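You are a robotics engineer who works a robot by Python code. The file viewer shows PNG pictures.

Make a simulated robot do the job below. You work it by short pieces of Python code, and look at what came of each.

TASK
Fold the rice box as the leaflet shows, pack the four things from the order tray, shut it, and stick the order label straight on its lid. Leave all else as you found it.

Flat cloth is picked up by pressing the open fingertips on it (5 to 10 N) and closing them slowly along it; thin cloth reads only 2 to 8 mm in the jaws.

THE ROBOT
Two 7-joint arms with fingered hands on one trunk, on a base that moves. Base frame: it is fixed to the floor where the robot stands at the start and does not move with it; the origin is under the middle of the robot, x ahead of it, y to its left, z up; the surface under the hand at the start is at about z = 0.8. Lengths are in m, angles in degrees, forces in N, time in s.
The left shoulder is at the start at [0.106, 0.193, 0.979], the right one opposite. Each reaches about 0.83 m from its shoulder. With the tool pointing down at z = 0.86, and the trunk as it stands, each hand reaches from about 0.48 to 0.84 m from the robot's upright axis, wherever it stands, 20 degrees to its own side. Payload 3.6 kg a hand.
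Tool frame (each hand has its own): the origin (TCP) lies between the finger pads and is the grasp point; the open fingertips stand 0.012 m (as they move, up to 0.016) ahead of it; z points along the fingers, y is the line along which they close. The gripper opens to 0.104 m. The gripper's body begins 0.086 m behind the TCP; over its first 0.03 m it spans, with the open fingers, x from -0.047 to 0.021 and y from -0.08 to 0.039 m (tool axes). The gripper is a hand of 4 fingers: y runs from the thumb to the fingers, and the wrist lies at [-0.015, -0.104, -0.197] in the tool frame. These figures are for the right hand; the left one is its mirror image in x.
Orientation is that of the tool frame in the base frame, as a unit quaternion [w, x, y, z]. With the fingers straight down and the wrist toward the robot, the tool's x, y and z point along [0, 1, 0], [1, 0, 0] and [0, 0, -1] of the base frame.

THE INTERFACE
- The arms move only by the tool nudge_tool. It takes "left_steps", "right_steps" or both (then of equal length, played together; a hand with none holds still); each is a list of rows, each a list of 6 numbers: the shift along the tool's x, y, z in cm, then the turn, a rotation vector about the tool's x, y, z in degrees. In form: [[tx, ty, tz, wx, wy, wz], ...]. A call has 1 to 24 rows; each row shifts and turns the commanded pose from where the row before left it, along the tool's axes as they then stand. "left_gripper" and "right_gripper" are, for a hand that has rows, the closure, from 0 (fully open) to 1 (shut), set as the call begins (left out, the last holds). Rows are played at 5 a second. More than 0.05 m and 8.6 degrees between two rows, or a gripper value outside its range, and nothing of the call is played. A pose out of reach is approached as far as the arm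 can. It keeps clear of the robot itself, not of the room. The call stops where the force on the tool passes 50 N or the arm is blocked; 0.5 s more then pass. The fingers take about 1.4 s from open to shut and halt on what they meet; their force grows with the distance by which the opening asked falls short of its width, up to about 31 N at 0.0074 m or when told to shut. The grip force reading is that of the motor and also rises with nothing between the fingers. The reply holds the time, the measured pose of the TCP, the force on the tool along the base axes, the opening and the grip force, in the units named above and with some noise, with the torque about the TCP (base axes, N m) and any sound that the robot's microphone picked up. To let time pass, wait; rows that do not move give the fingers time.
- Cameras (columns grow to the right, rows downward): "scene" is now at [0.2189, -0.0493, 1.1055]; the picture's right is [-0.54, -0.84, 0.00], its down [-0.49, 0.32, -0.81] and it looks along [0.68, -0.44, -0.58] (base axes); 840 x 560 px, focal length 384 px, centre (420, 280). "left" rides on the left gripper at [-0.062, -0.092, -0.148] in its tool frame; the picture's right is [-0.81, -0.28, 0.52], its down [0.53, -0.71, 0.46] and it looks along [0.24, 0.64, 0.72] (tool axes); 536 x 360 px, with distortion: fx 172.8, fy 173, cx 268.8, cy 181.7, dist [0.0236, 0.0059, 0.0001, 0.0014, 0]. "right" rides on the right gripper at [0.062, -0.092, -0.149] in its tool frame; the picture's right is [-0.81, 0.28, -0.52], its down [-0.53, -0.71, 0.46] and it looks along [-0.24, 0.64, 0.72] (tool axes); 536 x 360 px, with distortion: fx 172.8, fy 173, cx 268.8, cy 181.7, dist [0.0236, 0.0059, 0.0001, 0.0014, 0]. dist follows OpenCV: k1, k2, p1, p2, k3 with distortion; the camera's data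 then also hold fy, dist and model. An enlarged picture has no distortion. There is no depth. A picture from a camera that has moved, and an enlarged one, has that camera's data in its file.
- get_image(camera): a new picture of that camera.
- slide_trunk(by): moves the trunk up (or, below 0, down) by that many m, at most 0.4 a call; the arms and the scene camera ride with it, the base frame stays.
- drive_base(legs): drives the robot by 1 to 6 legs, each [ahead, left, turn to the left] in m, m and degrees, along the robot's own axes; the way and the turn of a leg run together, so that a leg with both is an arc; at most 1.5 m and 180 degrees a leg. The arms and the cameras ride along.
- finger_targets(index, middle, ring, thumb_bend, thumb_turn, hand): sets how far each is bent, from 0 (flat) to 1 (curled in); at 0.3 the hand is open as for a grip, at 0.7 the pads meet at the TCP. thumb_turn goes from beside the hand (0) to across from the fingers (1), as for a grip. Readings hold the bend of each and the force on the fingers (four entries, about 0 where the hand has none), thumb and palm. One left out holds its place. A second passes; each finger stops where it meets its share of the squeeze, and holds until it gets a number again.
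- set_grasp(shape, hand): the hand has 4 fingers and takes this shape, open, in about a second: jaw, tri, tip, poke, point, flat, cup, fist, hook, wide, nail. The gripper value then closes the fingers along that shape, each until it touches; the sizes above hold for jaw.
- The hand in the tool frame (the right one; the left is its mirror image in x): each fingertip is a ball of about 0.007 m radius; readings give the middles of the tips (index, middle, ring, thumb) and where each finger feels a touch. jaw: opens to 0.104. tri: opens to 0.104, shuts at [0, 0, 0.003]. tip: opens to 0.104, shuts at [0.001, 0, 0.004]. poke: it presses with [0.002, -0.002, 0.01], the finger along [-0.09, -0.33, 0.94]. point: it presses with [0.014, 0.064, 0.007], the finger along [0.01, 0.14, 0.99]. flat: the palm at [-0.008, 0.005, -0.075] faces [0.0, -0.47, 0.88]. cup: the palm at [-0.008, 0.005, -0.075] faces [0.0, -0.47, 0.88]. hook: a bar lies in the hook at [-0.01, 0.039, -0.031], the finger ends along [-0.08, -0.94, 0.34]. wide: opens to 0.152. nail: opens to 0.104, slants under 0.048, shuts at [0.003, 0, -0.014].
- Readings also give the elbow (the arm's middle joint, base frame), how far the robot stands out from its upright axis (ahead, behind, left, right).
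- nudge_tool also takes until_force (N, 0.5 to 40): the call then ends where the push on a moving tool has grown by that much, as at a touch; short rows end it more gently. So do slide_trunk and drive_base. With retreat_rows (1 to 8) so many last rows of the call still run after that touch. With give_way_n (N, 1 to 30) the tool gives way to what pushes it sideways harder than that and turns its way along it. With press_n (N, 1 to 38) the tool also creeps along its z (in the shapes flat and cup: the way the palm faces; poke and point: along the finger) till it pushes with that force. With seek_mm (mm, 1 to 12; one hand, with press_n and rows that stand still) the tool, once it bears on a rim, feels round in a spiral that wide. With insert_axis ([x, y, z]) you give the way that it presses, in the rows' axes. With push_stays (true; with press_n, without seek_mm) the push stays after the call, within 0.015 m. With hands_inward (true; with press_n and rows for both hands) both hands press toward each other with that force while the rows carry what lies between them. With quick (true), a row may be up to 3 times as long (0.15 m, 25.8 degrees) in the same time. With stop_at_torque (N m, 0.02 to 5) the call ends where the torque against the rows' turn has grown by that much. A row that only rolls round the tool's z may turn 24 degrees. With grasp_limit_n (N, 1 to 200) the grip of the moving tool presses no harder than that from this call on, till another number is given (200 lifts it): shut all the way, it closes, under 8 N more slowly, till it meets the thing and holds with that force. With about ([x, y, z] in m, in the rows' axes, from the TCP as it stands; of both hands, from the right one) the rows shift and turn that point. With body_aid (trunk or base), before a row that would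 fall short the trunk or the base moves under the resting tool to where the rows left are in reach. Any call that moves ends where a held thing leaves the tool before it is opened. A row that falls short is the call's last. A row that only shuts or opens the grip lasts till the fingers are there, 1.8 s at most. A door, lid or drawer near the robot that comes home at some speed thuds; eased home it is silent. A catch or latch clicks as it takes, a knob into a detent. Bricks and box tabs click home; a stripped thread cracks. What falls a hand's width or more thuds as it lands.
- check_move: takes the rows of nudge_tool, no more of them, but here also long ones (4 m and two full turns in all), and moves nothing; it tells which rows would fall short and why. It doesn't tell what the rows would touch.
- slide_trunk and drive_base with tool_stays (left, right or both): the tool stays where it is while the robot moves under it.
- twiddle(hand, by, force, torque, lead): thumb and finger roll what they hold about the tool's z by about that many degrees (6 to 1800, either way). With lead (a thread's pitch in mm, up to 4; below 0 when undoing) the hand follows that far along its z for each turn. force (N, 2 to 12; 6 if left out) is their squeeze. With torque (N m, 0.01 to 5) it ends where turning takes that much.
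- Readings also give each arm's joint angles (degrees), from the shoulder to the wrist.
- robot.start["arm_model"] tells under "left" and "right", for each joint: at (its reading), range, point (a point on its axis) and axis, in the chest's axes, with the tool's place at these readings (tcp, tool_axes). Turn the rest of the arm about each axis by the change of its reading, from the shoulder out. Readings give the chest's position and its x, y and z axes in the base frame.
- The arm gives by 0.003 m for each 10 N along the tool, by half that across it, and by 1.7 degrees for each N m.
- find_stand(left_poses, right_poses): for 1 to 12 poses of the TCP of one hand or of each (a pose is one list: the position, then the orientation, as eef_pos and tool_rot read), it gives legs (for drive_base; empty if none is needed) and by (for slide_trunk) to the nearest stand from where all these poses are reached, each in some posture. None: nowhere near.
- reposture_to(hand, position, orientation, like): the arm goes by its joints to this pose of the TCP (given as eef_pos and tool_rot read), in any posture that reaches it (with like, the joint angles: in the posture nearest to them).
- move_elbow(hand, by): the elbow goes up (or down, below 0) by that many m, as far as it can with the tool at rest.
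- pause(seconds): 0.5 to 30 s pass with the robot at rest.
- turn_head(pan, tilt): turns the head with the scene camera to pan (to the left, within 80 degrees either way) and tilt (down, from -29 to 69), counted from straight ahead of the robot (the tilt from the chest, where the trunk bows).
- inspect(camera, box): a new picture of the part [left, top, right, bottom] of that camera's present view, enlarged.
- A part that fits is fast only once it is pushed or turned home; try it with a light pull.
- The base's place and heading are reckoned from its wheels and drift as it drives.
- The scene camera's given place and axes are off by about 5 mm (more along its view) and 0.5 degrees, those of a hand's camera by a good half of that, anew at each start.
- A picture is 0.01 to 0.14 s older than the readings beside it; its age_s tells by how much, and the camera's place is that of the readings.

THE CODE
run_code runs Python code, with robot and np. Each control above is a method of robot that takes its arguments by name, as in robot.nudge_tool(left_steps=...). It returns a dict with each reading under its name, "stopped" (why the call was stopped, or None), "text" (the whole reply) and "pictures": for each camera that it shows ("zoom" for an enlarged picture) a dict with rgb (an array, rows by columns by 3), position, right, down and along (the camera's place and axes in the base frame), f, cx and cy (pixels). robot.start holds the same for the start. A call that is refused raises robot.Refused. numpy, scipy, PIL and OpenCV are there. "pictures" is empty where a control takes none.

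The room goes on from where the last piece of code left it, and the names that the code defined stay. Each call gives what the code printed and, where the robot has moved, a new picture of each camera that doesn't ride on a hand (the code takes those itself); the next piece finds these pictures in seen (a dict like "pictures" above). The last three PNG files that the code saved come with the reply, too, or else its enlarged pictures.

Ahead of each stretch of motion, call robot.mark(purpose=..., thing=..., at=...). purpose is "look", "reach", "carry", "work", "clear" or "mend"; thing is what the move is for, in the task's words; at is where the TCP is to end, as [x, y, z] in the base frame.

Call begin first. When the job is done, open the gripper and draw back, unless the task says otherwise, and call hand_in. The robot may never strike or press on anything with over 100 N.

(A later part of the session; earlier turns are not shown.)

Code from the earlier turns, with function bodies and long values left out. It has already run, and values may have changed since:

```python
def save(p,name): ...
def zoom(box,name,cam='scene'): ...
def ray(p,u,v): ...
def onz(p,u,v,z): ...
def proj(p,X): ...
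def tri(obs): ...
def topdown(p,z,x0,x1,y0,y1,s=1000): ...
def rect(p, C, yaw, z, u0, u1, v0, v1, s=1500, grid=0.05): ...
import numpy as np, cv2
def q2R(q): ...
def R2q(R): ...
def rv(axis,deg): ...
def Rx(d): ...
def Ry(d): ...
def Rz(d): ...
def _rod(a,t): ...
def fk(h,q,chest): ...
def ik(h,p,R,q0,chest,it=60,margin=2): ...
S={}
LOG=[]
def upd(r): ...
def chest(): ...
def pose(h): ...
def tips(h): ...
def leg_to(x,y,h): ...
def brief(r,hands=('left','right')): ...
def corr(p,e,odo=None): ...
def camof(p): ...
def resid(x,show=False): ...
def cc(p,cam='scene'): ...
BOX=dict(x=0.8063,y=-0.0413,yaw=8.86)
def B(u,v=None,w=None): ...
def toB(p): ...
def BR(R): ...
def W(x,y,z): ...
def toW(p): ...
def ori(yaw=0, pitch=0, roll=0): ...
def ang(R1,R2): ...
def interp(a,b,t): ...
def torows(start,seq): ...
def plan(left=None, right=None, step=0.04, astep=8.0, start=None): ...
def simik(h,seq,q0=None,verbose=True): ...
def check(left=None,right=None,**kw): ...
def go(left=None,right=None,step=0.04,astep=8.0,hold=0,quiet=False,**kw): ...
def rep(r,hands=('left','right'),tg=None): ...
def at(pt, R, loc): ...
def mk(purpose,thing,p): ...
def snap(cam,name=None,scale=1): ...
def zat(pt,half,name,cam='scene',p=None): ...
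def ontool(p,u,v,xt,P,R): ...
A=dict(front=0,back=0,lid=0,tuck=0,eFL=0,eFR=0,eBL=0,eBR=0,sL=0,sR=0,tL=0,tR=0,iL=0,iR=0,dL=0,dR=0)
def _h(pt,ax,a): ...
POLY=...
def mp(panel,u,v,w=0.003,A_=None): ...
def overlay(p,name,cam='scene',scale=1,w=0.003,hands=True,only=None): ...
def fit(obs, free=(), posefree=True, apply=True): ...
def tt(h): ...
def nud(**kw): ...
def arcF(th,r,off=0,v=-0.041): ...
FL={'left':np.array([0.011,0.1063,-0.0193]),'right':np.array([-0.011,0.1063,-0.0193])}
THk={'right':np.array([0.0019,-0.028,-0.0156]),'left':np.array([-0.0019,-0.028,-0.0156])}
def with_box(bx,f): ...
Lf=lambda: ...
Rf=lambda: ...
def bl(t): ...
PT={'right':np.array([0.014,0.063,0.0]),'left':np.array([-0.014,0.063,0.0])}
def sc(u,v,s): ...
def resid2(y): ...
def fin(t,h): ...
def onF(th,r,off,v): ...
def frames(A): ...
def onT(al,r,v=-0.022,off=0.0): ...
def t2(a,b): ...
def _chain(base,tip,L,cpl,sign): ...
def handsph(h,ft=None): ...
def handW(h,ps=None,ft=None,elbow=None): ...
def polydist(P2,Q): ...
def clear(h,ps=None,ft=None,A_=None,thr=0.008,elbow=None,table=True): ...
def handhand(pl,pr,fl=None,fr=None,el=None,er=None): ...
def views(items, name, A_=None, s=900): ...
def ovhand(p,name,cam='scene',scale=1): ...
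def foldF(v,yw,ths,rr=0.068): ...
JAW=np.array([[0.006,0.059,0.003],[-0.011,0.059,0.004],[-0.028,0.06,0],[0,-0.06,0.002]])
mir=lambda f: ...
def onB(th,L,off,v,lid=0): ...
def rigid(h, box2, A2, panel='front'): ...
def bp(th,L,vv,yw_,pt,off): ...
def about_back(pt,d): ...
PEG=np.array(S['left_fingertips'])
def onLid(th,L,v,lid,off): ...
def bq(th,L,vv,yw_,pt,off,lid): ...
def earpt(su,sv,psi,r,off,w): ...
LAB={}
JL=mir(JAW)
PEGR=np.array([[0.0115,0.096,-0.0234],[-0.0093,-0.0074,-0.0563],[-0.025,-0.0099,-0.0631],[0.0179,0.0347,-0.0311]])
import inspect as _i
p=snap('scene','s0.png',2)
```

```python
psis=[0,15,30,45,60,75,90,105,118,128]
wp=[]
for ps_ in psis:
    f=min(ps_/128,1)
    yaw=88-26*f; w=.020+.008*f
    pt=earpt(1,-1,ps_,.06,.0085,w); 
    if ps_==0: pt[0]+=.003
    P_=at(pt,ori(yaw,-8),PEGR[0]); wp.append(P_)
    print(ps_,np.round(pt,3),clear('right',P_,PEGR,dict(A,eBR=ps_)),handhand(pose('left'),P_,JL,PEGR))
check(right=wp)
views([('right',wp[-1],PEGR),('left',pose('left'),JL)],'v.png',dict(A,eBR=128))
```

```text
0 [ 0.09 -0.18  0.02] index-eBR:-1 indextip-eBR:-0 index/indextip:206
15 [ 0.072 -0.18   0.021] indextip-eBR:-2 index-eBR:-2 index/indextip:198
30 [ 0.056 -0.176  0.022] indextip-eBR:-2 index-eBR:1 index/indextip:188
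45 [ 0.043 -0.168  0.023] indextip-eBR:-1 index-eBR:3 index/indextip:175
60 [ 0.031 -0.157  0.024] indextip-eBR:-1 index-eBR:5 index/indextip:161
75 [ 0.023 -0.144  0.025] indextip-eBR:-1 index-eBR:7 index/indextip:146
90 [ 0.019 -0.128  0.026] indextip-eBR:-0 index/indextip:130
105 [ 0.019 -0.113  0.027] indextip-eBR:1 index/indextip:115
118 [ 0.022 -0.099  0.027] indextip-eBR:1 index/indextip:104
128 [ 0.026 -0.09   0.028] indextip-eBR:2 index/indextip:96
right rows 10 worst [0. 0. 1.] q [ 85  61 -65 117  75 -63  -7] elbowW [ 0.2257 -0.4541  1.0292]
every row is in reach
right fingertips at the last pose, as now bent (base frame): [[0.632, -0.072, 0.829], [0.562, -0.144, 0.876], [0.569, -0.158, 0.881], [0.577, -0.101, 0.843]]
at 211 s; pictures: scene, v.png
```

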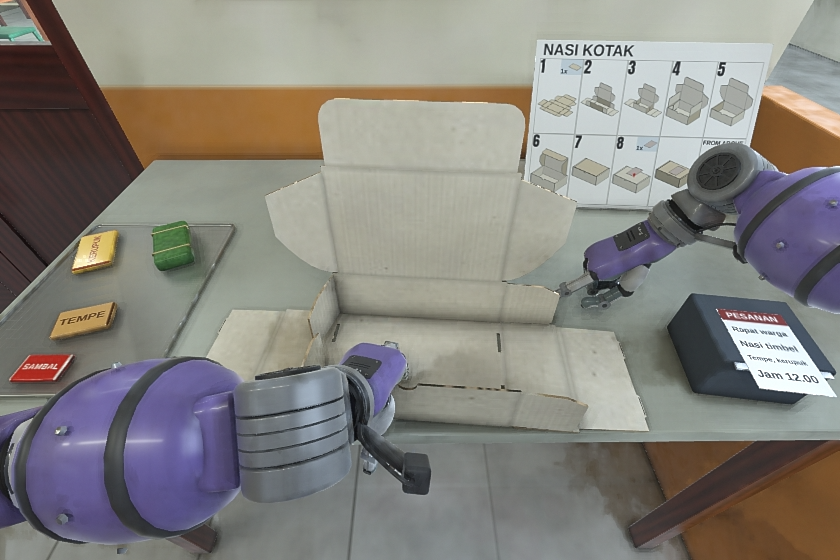

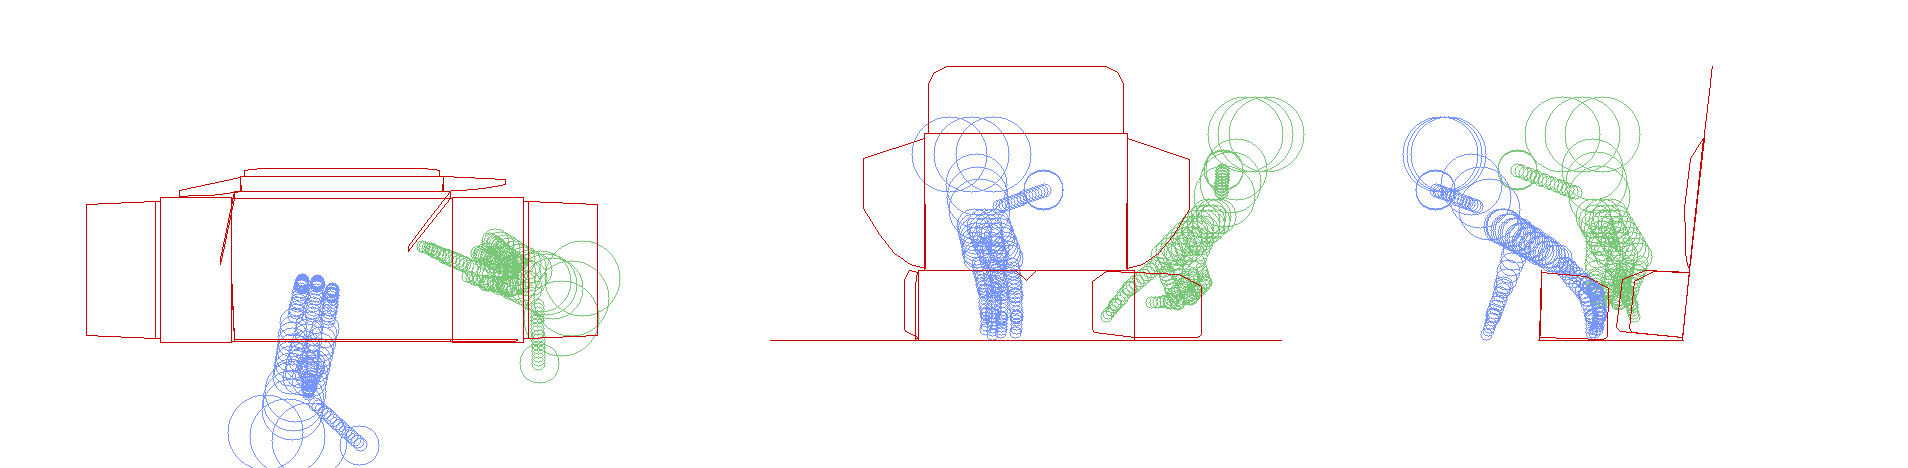

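```python
mk('work','rear right ear of the rice box',wp[-1])
r=go(right=wp,step=0.025)
A['eBR']=124
p=zat(B(0.05,-0.10,0.04),90,'z.png'); overlay(p,'zo.png','scene',1)
print(np.round(toB(tips('right')[0]),4))
```

```text
t 214.2 stopped: None
  right B [-0.0092 -0.1851  0.0167] err 0.0035 0.7 F [-0.1  0.2 -0.5] ff [0.8, 0.1, 0.0, 0.0, 0.0, 0.0] open 0.0552 q [ 87  61 -67 117  76 -62  -7]
  extra {'left_still pressing with': 15, 'left_touch': [None, [0.0086, 0.0627, 0.0111], None, None], 'right_touch': [[0.0027, 0.1115, -0.0353], None, None, None], "right joints allow a turn about the tool's z of": [150.0, -180.0]}
[ 0.0344 -0.0867  0.0361]
at 214 s; pictures: scene, z.png, zo.png
```

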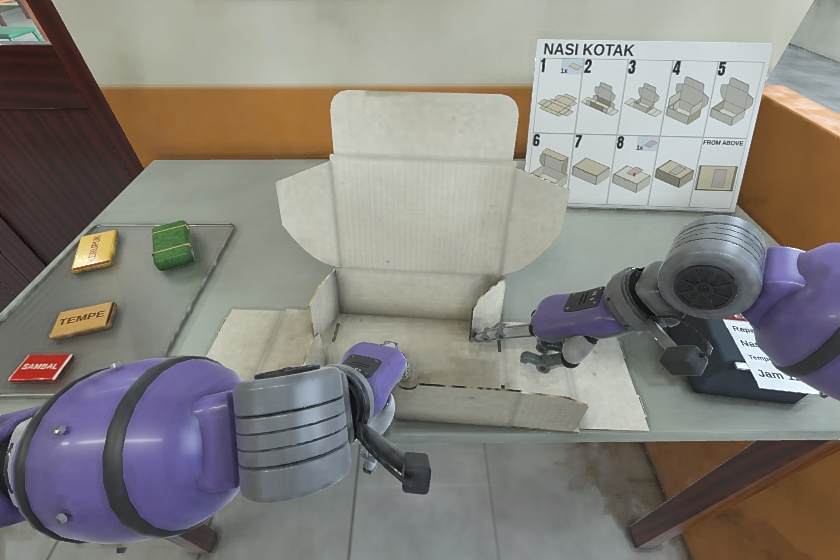

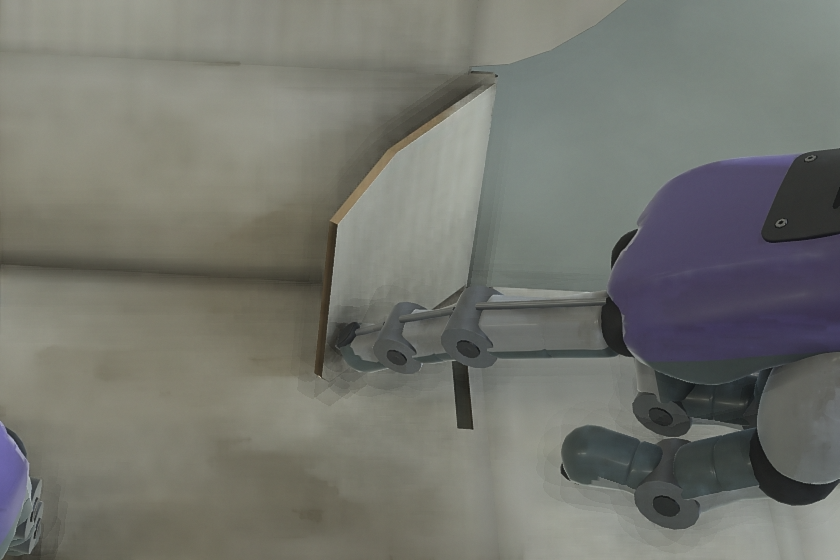

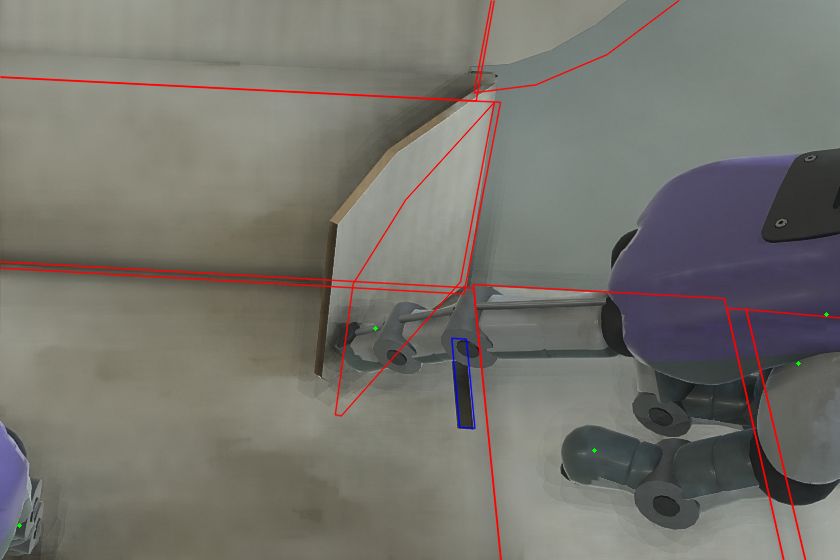

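```python
zp=p
ps=snap('scene','s0.png',2)
fit([(zp,'scene',('eBR',0.139,-0.195,0.0015),(333,222)),(zp,'scene',('eBR',0.152,-0.170,0.0015),(390,151)),(zp,'scene',('eBR',0.082,-0.193,0.0015),(319,377)),(zp,'scene',('back',0.157,-0.12,0.003),(495,76))],free=('back','eBR'),posefree=False,apply=True)
overlay(ps,'o0.png','scene',2); overlay(zp,'zo.png')
```

```text
fit [  0.6519   0.0191 -28.9914] {'back': np.float64(74.4), 'eBR': np.float64(131.1)} res mm [0.7 0.8 1.5 0.3]
at 216 s; pictures: s0.png, o0.png, zo.png
```

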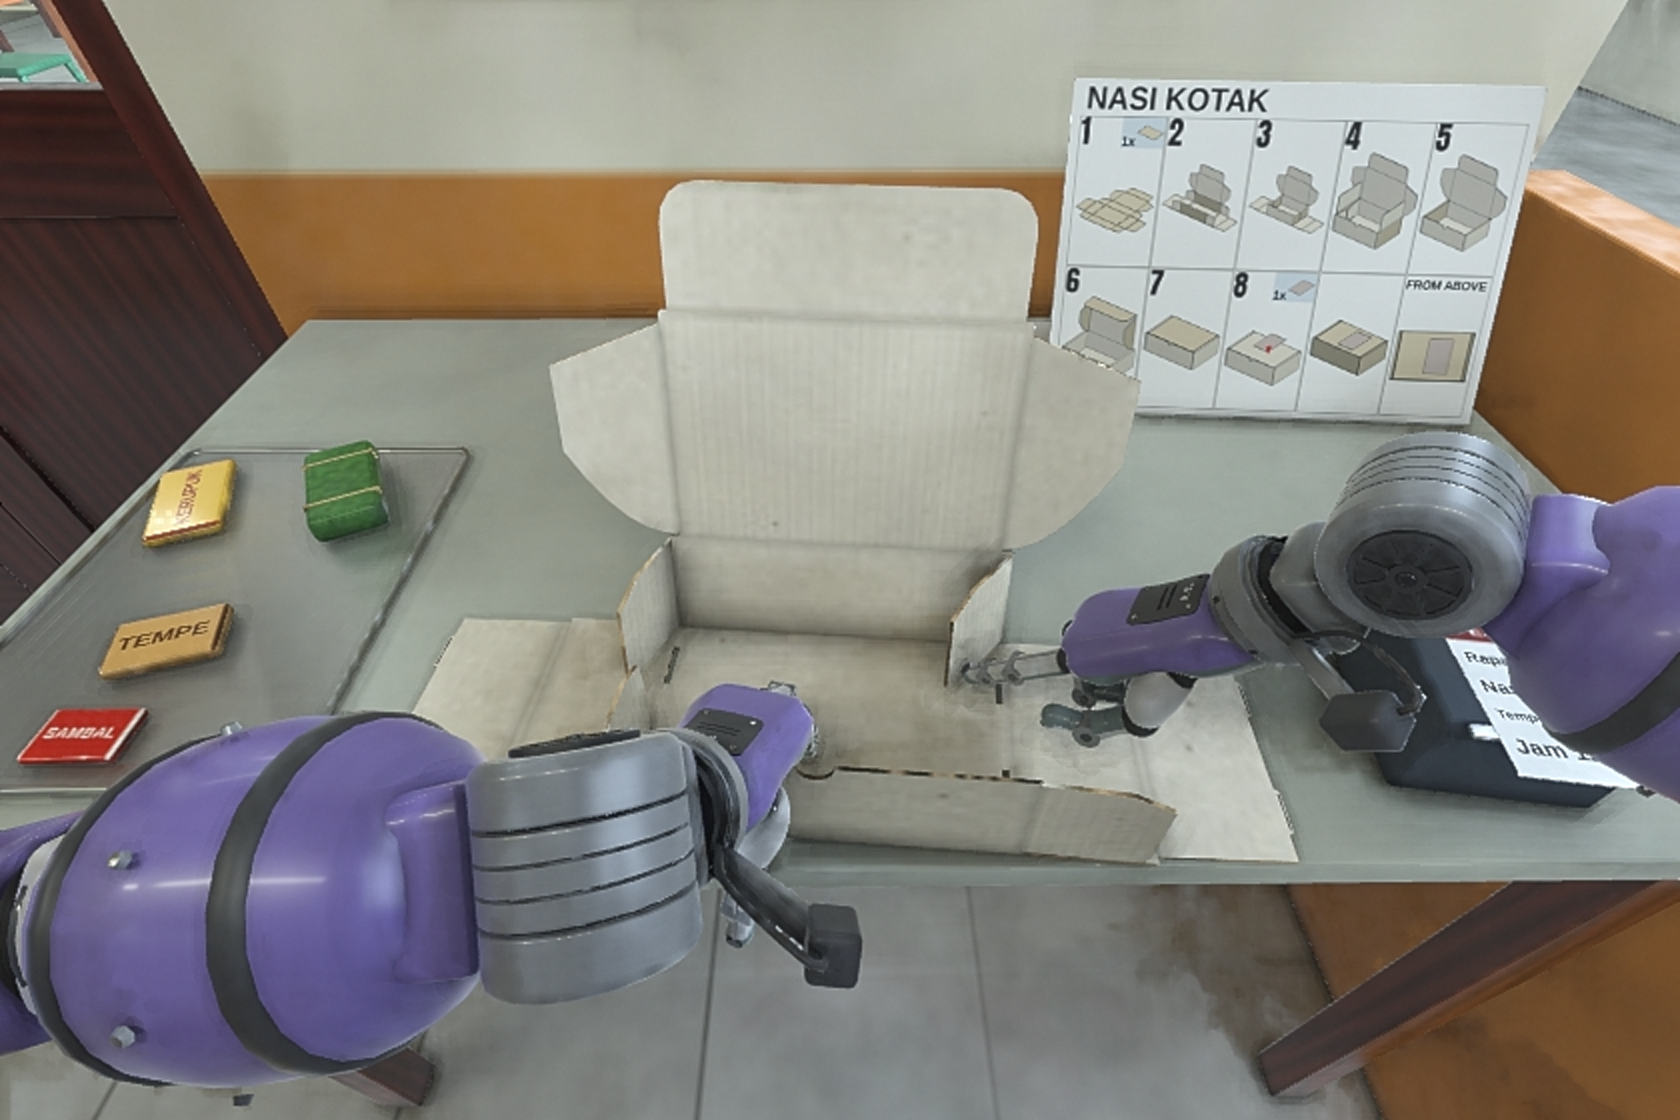

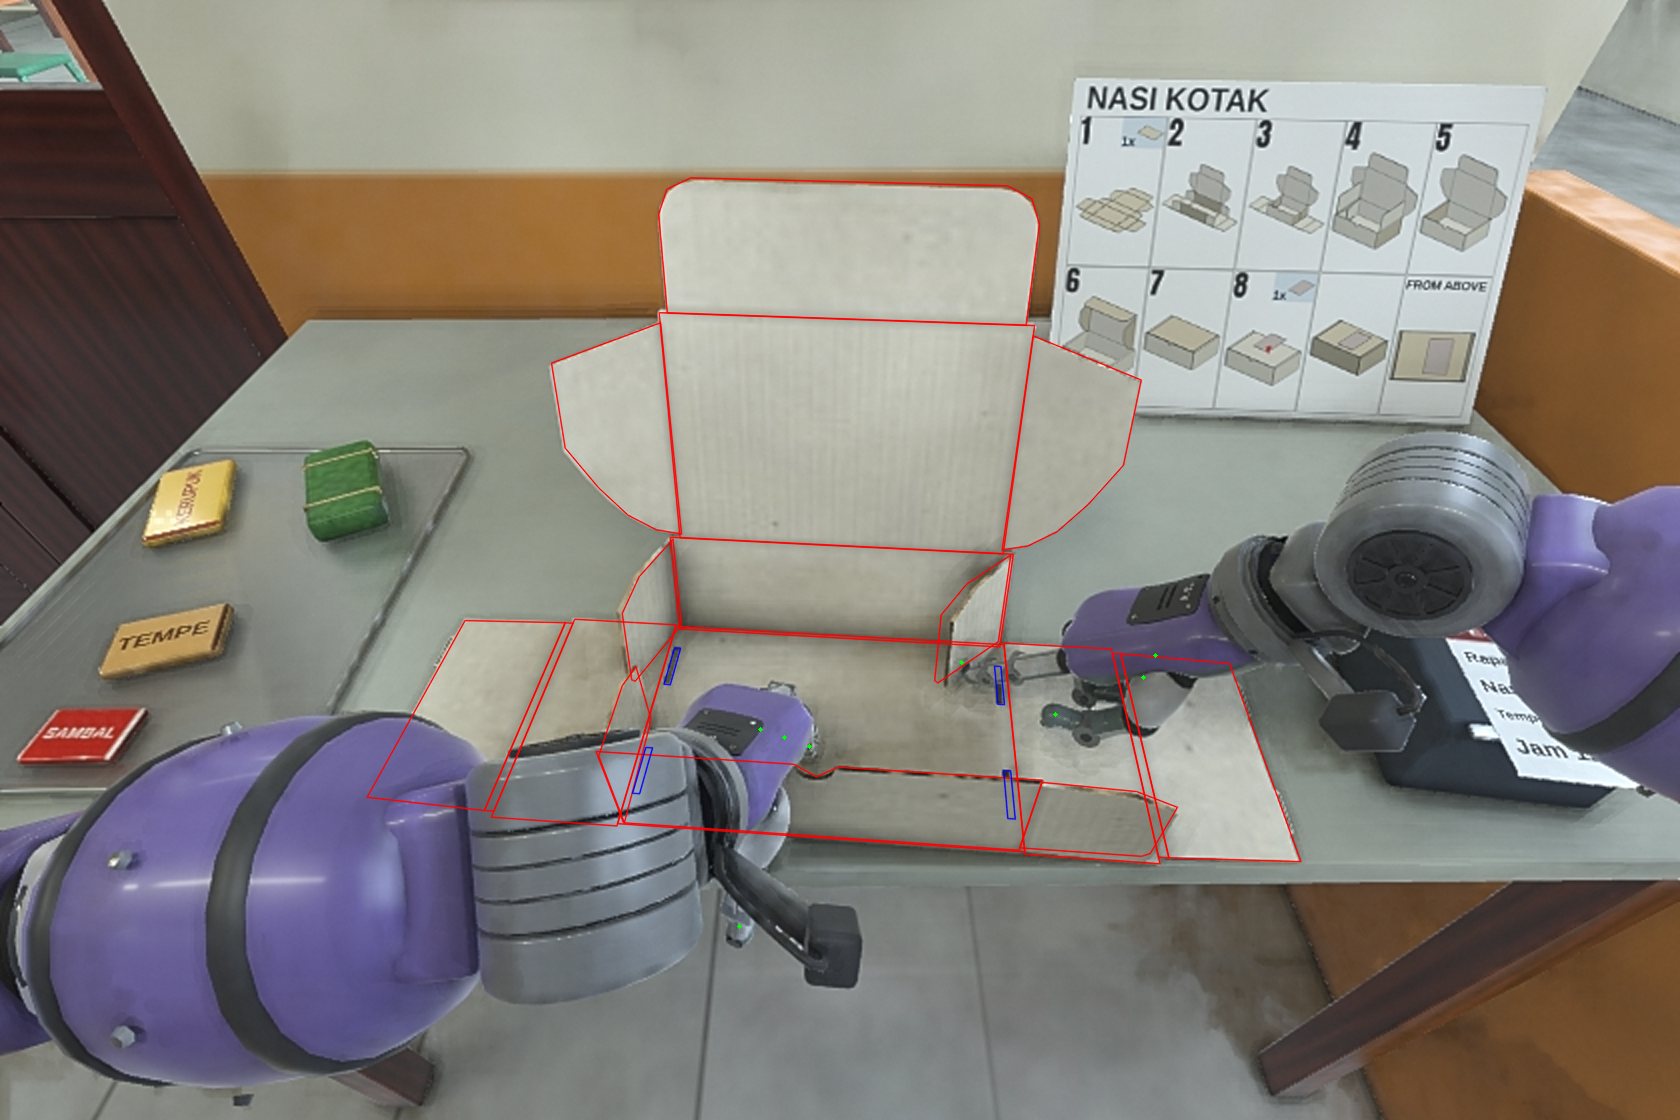

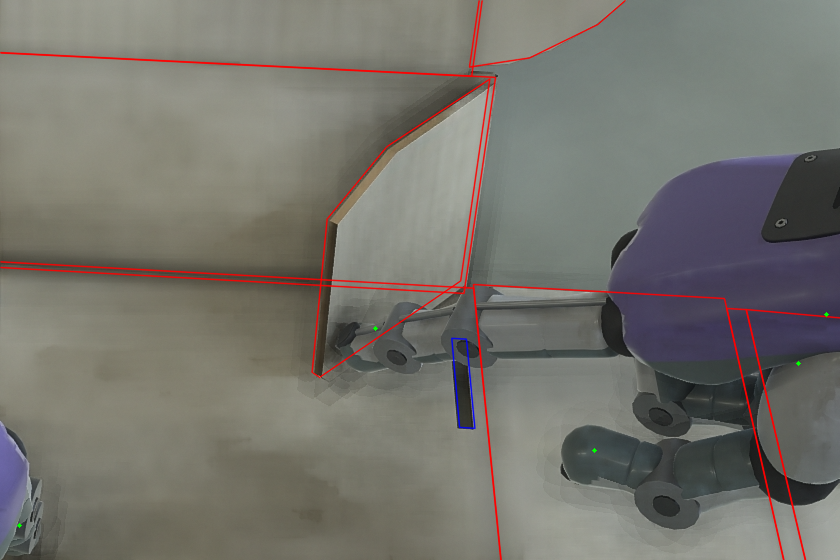

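```python
A2=dict(A,back=83,eBR=93)
path=[((0.018,-0.125,0.028),66),((0.0,-0.17,0.027),76),((-0.045,-0.213,0.025),86),((-0.097,-0.213,0.022),88),((-0.099,-0.183,0.020),88)]
wp0=[at(np.array(p_),ori(y_,-8),PEGR[0]) for p_,y_ in path]
for P_ in wp0: print(clear('right',P_,PEGR,A2),handhand(pose('left'),P_,JL,PEGR))
wp=[]
for ps_ in [0,15,30,45,60,75,90,105,116,124]:
    f=min(ps_/124,1)
    yaw=88+7*f; w=.019+.007*f
    pt=earpt(-1,-1,ps_,.06,.0085,w)
    P_=at(pt,ori(yaw,-8),PEGR[0]); wp.append(P_)
    print(ps_,np.round(pt,3),clear('right',P_,PEGR,dict(A2,eFR=ps_)),handhand(pose('left'),P_,JL,PEGR))
check(right=wp0+wp)
print(toW(wp0[3][0]))
```

```text
indextip-eBR:-0 index/indextip:126
 index/indextip:167
 index/indextip:210
 index/indextip:221
 index/indextip:194
0 [-0.088 -0.18   0.019] index-eFR:-1 indextip-eFR:-0 index/indextip:188
15 [-0.072 -0.18   0.02 ] indextip-eFR:0 index-eFR:2 index/indextip:183
30 [-0.056 -0.176  0.021] indextip-eFR:0 index-eFR:4 index/indextip:176
45 [-0.043 -0.168  0.022] indextip-eFR:0 index-eFR:6 index/indextip:166
60 [-0.031 -0.157  0.022] indextip-eFR:0 index-eFR:8 index/indextip:154
75 [-0.023 -0.144  0.023] indextip-eFR:0 index/indextip:140
90 [-0.019 -0.128  0.024] indextip-eFR:-0 index/indextip:124
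105 [-0.019 -0.113  0.025] indextip-eFR:-0 index/indextip:109
116 [-0.021 -0.101  0.026] indextip-eFR:-0 index/indextip:97
124 [-0.025 -0.093  0.026] indextip-eFR:-0 index-eFR:8 index/indextip:89
right rows 18 worst [0. 0. 0.] q [ 90  56 -66 105  94 -72 -50] elbowW [ 0.2496 -0.4397  1.0287]
every row is in reach
right fingertips at the last pose, as now bent (base frame): [[0.581, -0.054, 0.824], [0.567, -0.147, 0.875], [0.58, -0.155, 0.881], [0.556, -0.102, 0.843]]
[ 0.3649 -0.2962  0.8122]
at 219 s; pictures: scene
```

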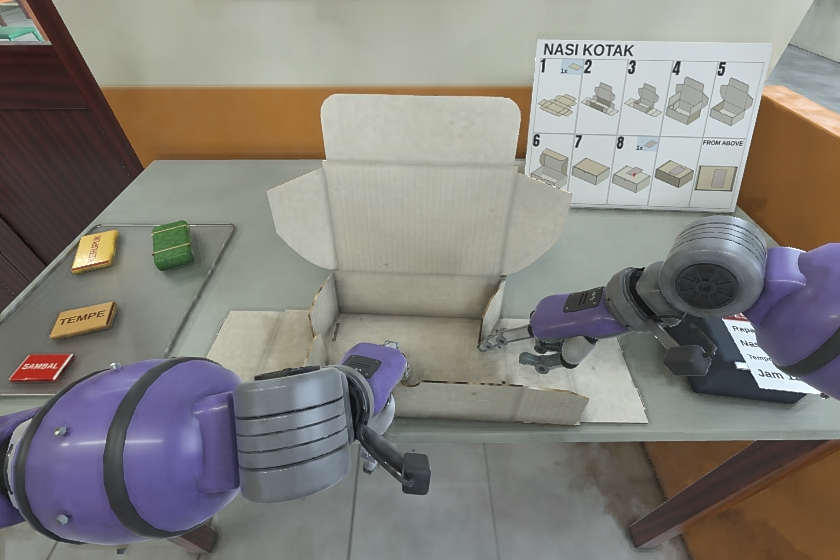

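```python
ps=snap('scene','s0.png',2)
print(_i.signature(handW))
hw=handW('right',wp0[3],PEGR,None)
print(type(hw),[type(x) for x in hw], [np.shape(x) for x in hw])
print(LAB)
```

```text
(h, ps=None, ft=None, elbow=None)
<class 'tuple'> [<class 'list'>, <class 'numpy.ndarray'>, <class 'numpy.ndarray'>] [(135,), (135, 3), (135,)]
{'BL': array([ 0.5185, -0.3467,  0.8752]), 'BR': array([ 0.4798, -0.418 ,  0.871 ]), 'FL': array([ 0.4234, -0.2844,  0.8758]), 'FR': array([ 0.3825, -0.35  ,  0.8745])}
at 221 s; pictures: s0.png
```

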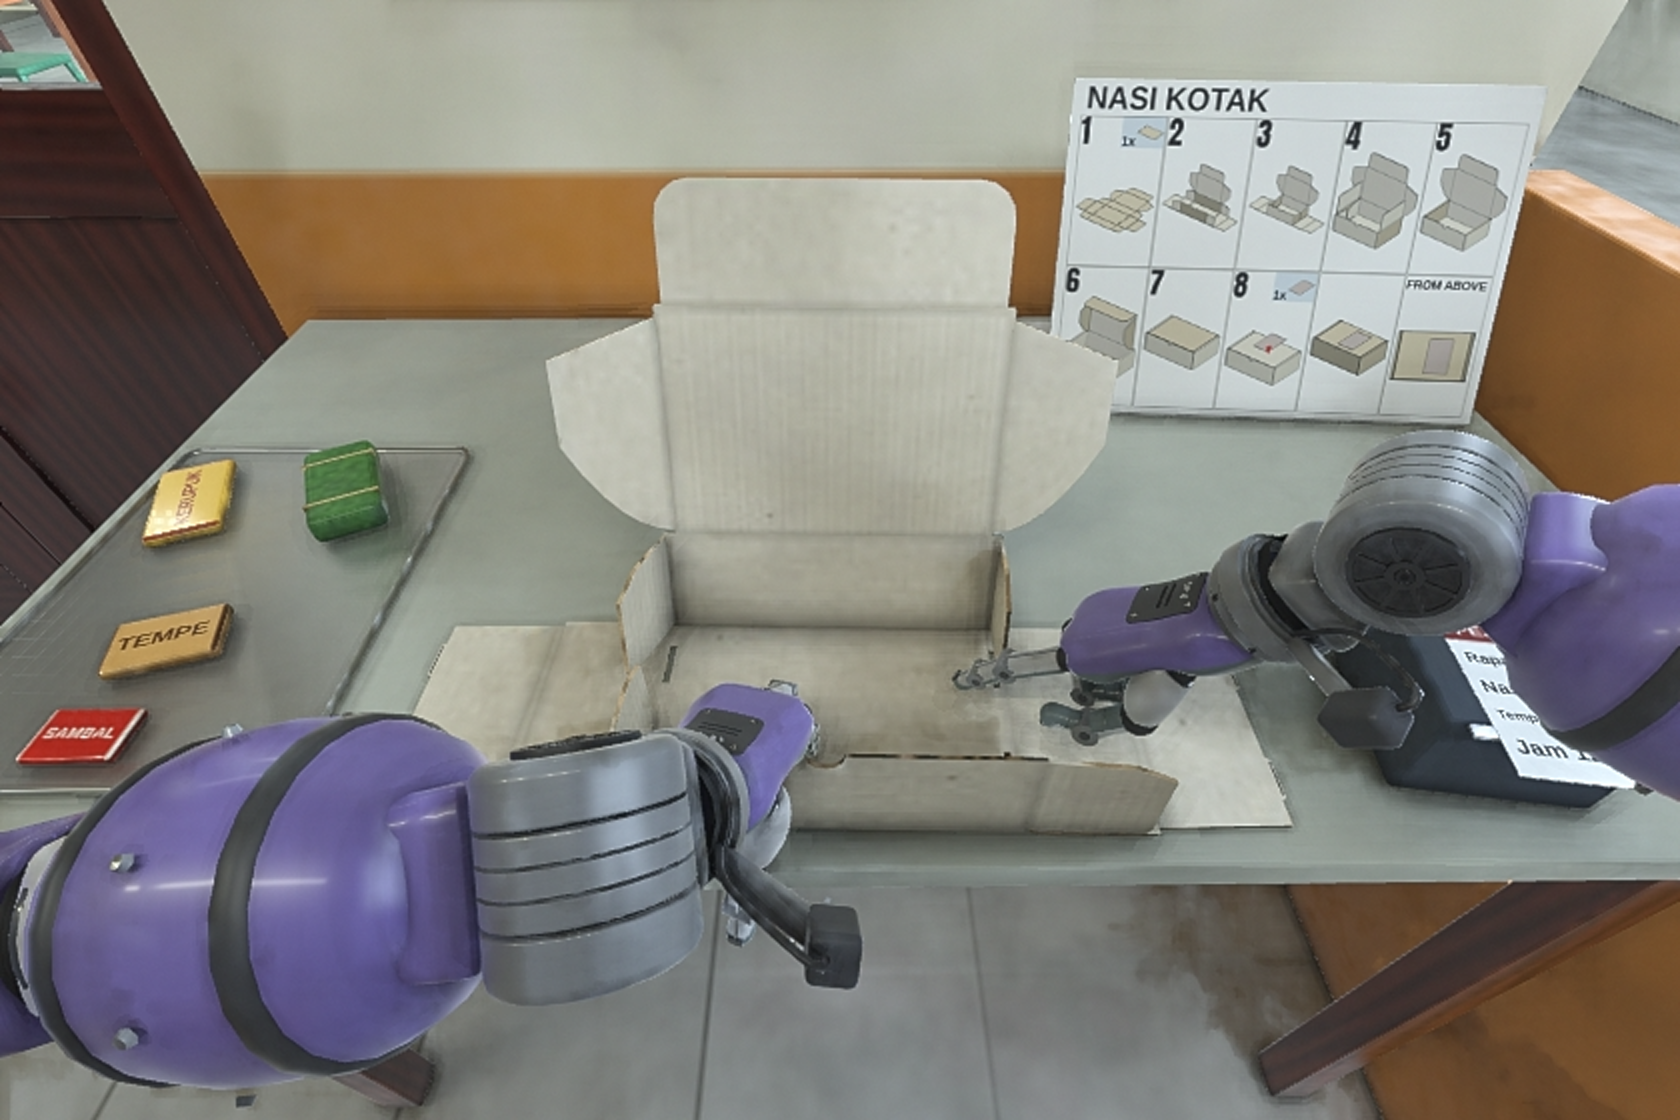

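```python
s2_=lambda x,y: sc(x,y,2)
obs=[(ps,'scene',('iR',-0.0732,-0.2843),s2_(1292,826)),(ps,'scene',('iL',0.0732,0.2843),s2_(454,627)),
(ps,'scene',('front',-0.079,-0.12,0.0),s2_(1025,832)),(ps,'scene',('front',-0.157,-0.12,0.0015),s2_(1047,760)),(ps,'scene',('front',-0.157,-0.012,0.0015),s2_(846,756)),
(ps,'scene',('base',0.079,0.12),s2_(675,624)),
(ps,'scene',('lid',0.311,0.113),s2_(654,305)),(ps,'scene',('lid',0.311,-0.113),s2_(1016,310)),(ps,'scene',('lid',0.157,0.113),s2_(676,533)),
(ps,'scene',('eBR',0.139,-0.195,0.0015),s2_(1011,618)),(ps,'scene',('eBL',0.139,0.195,0.0015),s2_(618,604))]
fit(obs,free=('front','back','lid','eBR','eBL'))
overlay(ps,'o0.png','scene',2)
```

```text
fit [  0.6587   0.0153 -26.1151] {'front': np.float64(91.4), 'back': np.float64(72.8), 'lid': np.float64(-3.2), 'eBR': np.float64(94.1), 'eBL': np.float64(78.1)} res mm [1.  2.2 1.2 0.2 0.1 0.3 0.7 0.4 1.4 2.3 1.9]
at 221 s; pictures: o0.png
```

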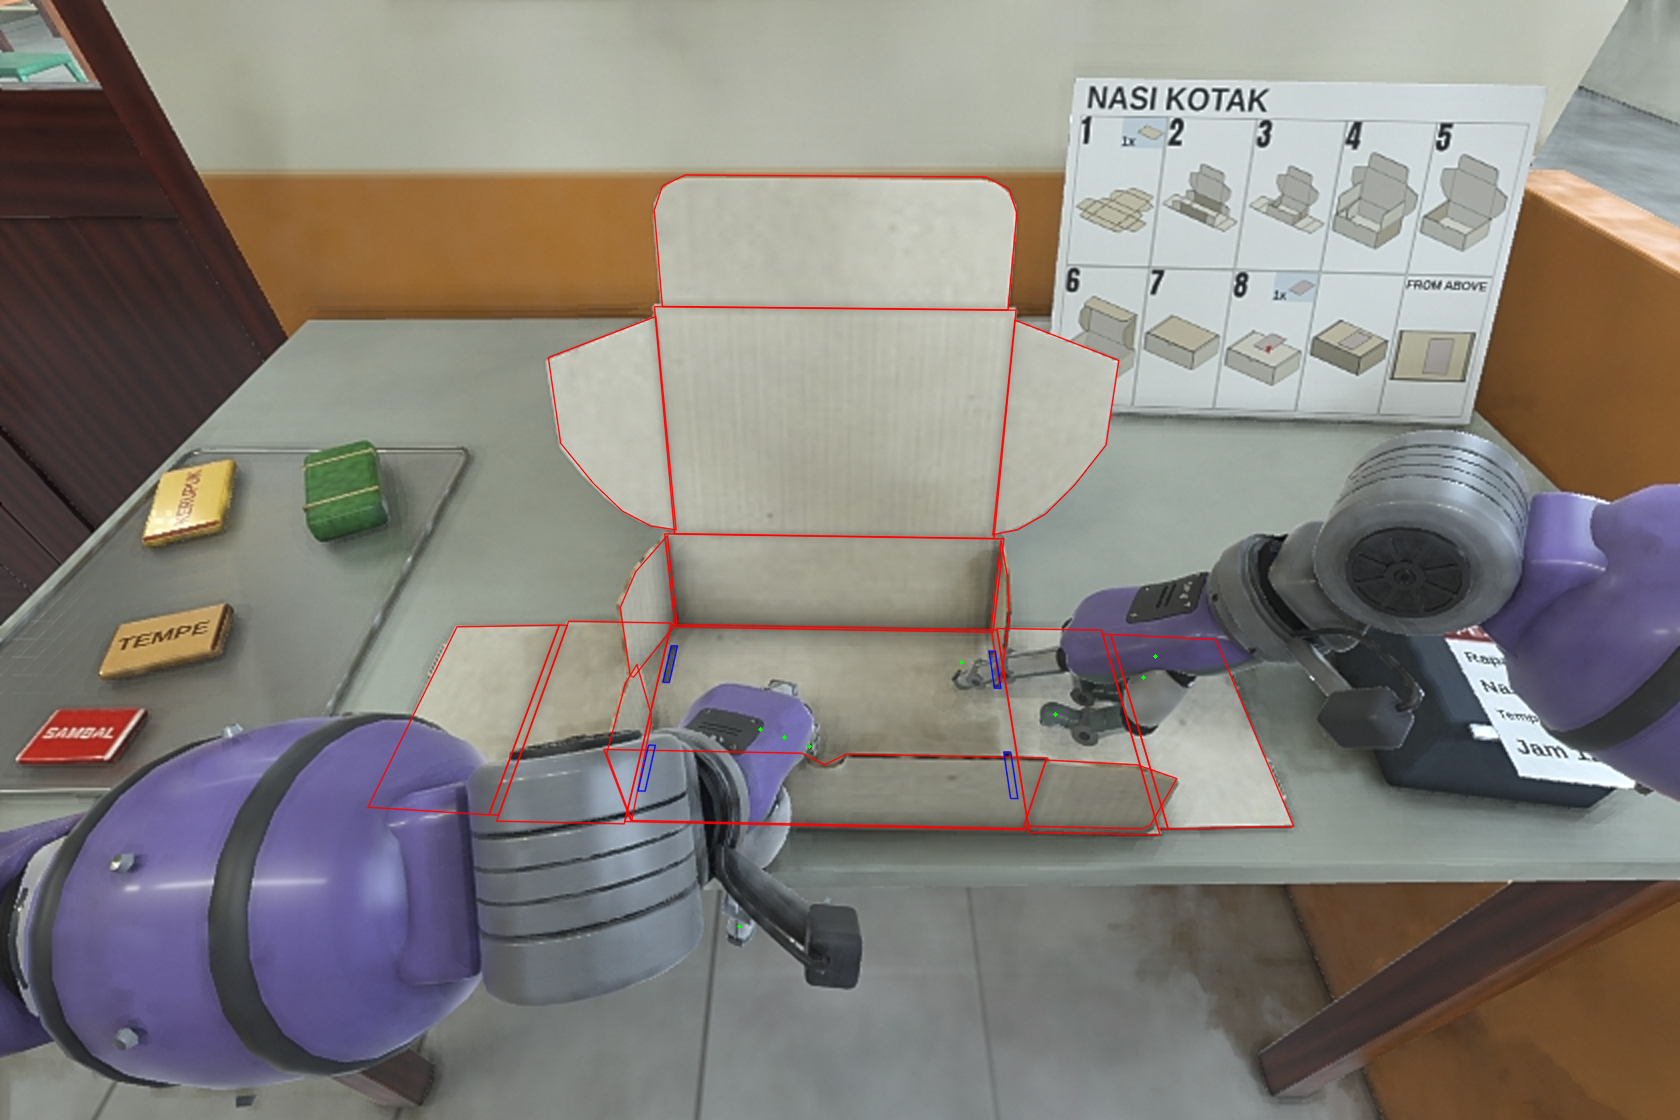

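```python
def boxd(Pw,lo,hi):
    d=np.maximum(np.maximum(lo-Pw,Pw-hi),0); return np.linalg.norm(d,axis=1)
def obst(h,ps_,ft,elbow=None):
    nm,C_,R_=handW(h,ps_,ft,elbow); Pw=np.array([toW(c) for c in C_]); out=[]
    for n_,lo,hi in OBS:
        d=boxd(Pw,np.array(lo),np.array(hi))-R_; i=np.argmin(d)
        if d[i]<0.03: out.append('%s-%s:%.0f'%(nm[i],n_,d[i]*1000))
    return ' '.join(out)
OBS=[('printer',(0.425,-0.50,0.8),(0.56,-0.345,0.872)),('label',(0.385,-0.462,0.872),(0.51,-0.36,0.878)),('leaflet',(0.83,-0.65,0.8),(0.92,-0.19,1.1))]
A2=dict(A,back=80,eBR=93)
print(np.round(toB(pose('right')[0]+pose('right')[1]@PEGR[0]),4))
path=[((0.004,-0.112,0.028),68),((-0.010,-0.165,0.027),78),((-0.045,-0.212,0.025),86),((-0.096,-0.212,0.022),88),((-0.099,-0.183,0.020),88)]
wp0=[at(np.array(p_),ori(y_,-8),PEGR[0]) for p_,y_ in path]
for P_ in wp0: print(clear('right',P_,PEGR,A2),obst('right',P_,PEGR),handhand(pose('left'),P_,JL,PEGR))
check(right=wp0)
```

```text
[ 0.0133 -0.0933  0.0263]
indextip-eBR:-3 index-eBR:1  index/indextip:113
  index/indextip:163
 thenar-printer:25 index/indextip:210
 ring-printer:30 index/indextip:220
  index/indextip:193
right rows 9 worst [0. 0. 3.] q [ 82  78 -65 116 102 -63 -58] elbowW [ 0.1537 -0.4946  1.0734]
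every row is in reach
right fingertips at the last pose, as now bent (base frame): [[0.491, -0.103, 0.822], [0.464, -0.199, 0.869], [0.476, -0.208, 0.874], [0.457, -0.154, 0.837]]
at 223 s; pictures: scene
```

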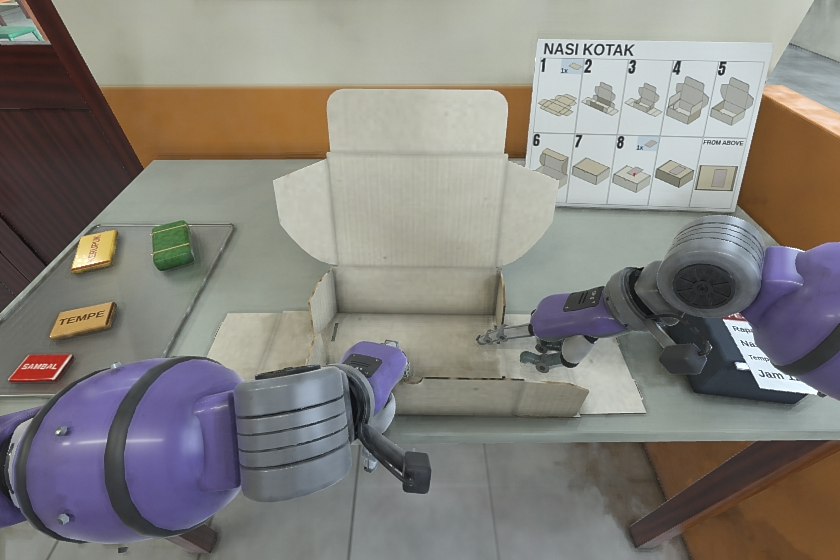

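```python
path[0]=((-0.004,-0.108,0.027),68)
wp0=[at(np.array(p_),ori(y_,-8),PEGR[0]) for p_,y_ in path]
mk('reach','front right ear of the rice box',wp0[-1])
r=go(right=wp0,step=0.035)
ps=snap('scene','s0.png',2); overlay(ps,'o0.png','scene',2)
```

```text
t 225.0 stopped: None
  right B [-0.0915 -0.278   0.0136] err 0.0050 0.5 F [-0.4  0.  -0.2] ff [0.1, 0.0, 0.1, 0.0, 0.0, 0.0] open 0.0481 q [ 79  78 -62 116 101 -64 -57]
  extra {'left_still pressing with': 15, 'left_touch': [None, [0.0095, 0.0611, 0.0112], None, None], "right joints allow a turn about the tool's z of": [90.0, -160.0]}
at 225 s; pictures: scene, s0.png, o0.png
```

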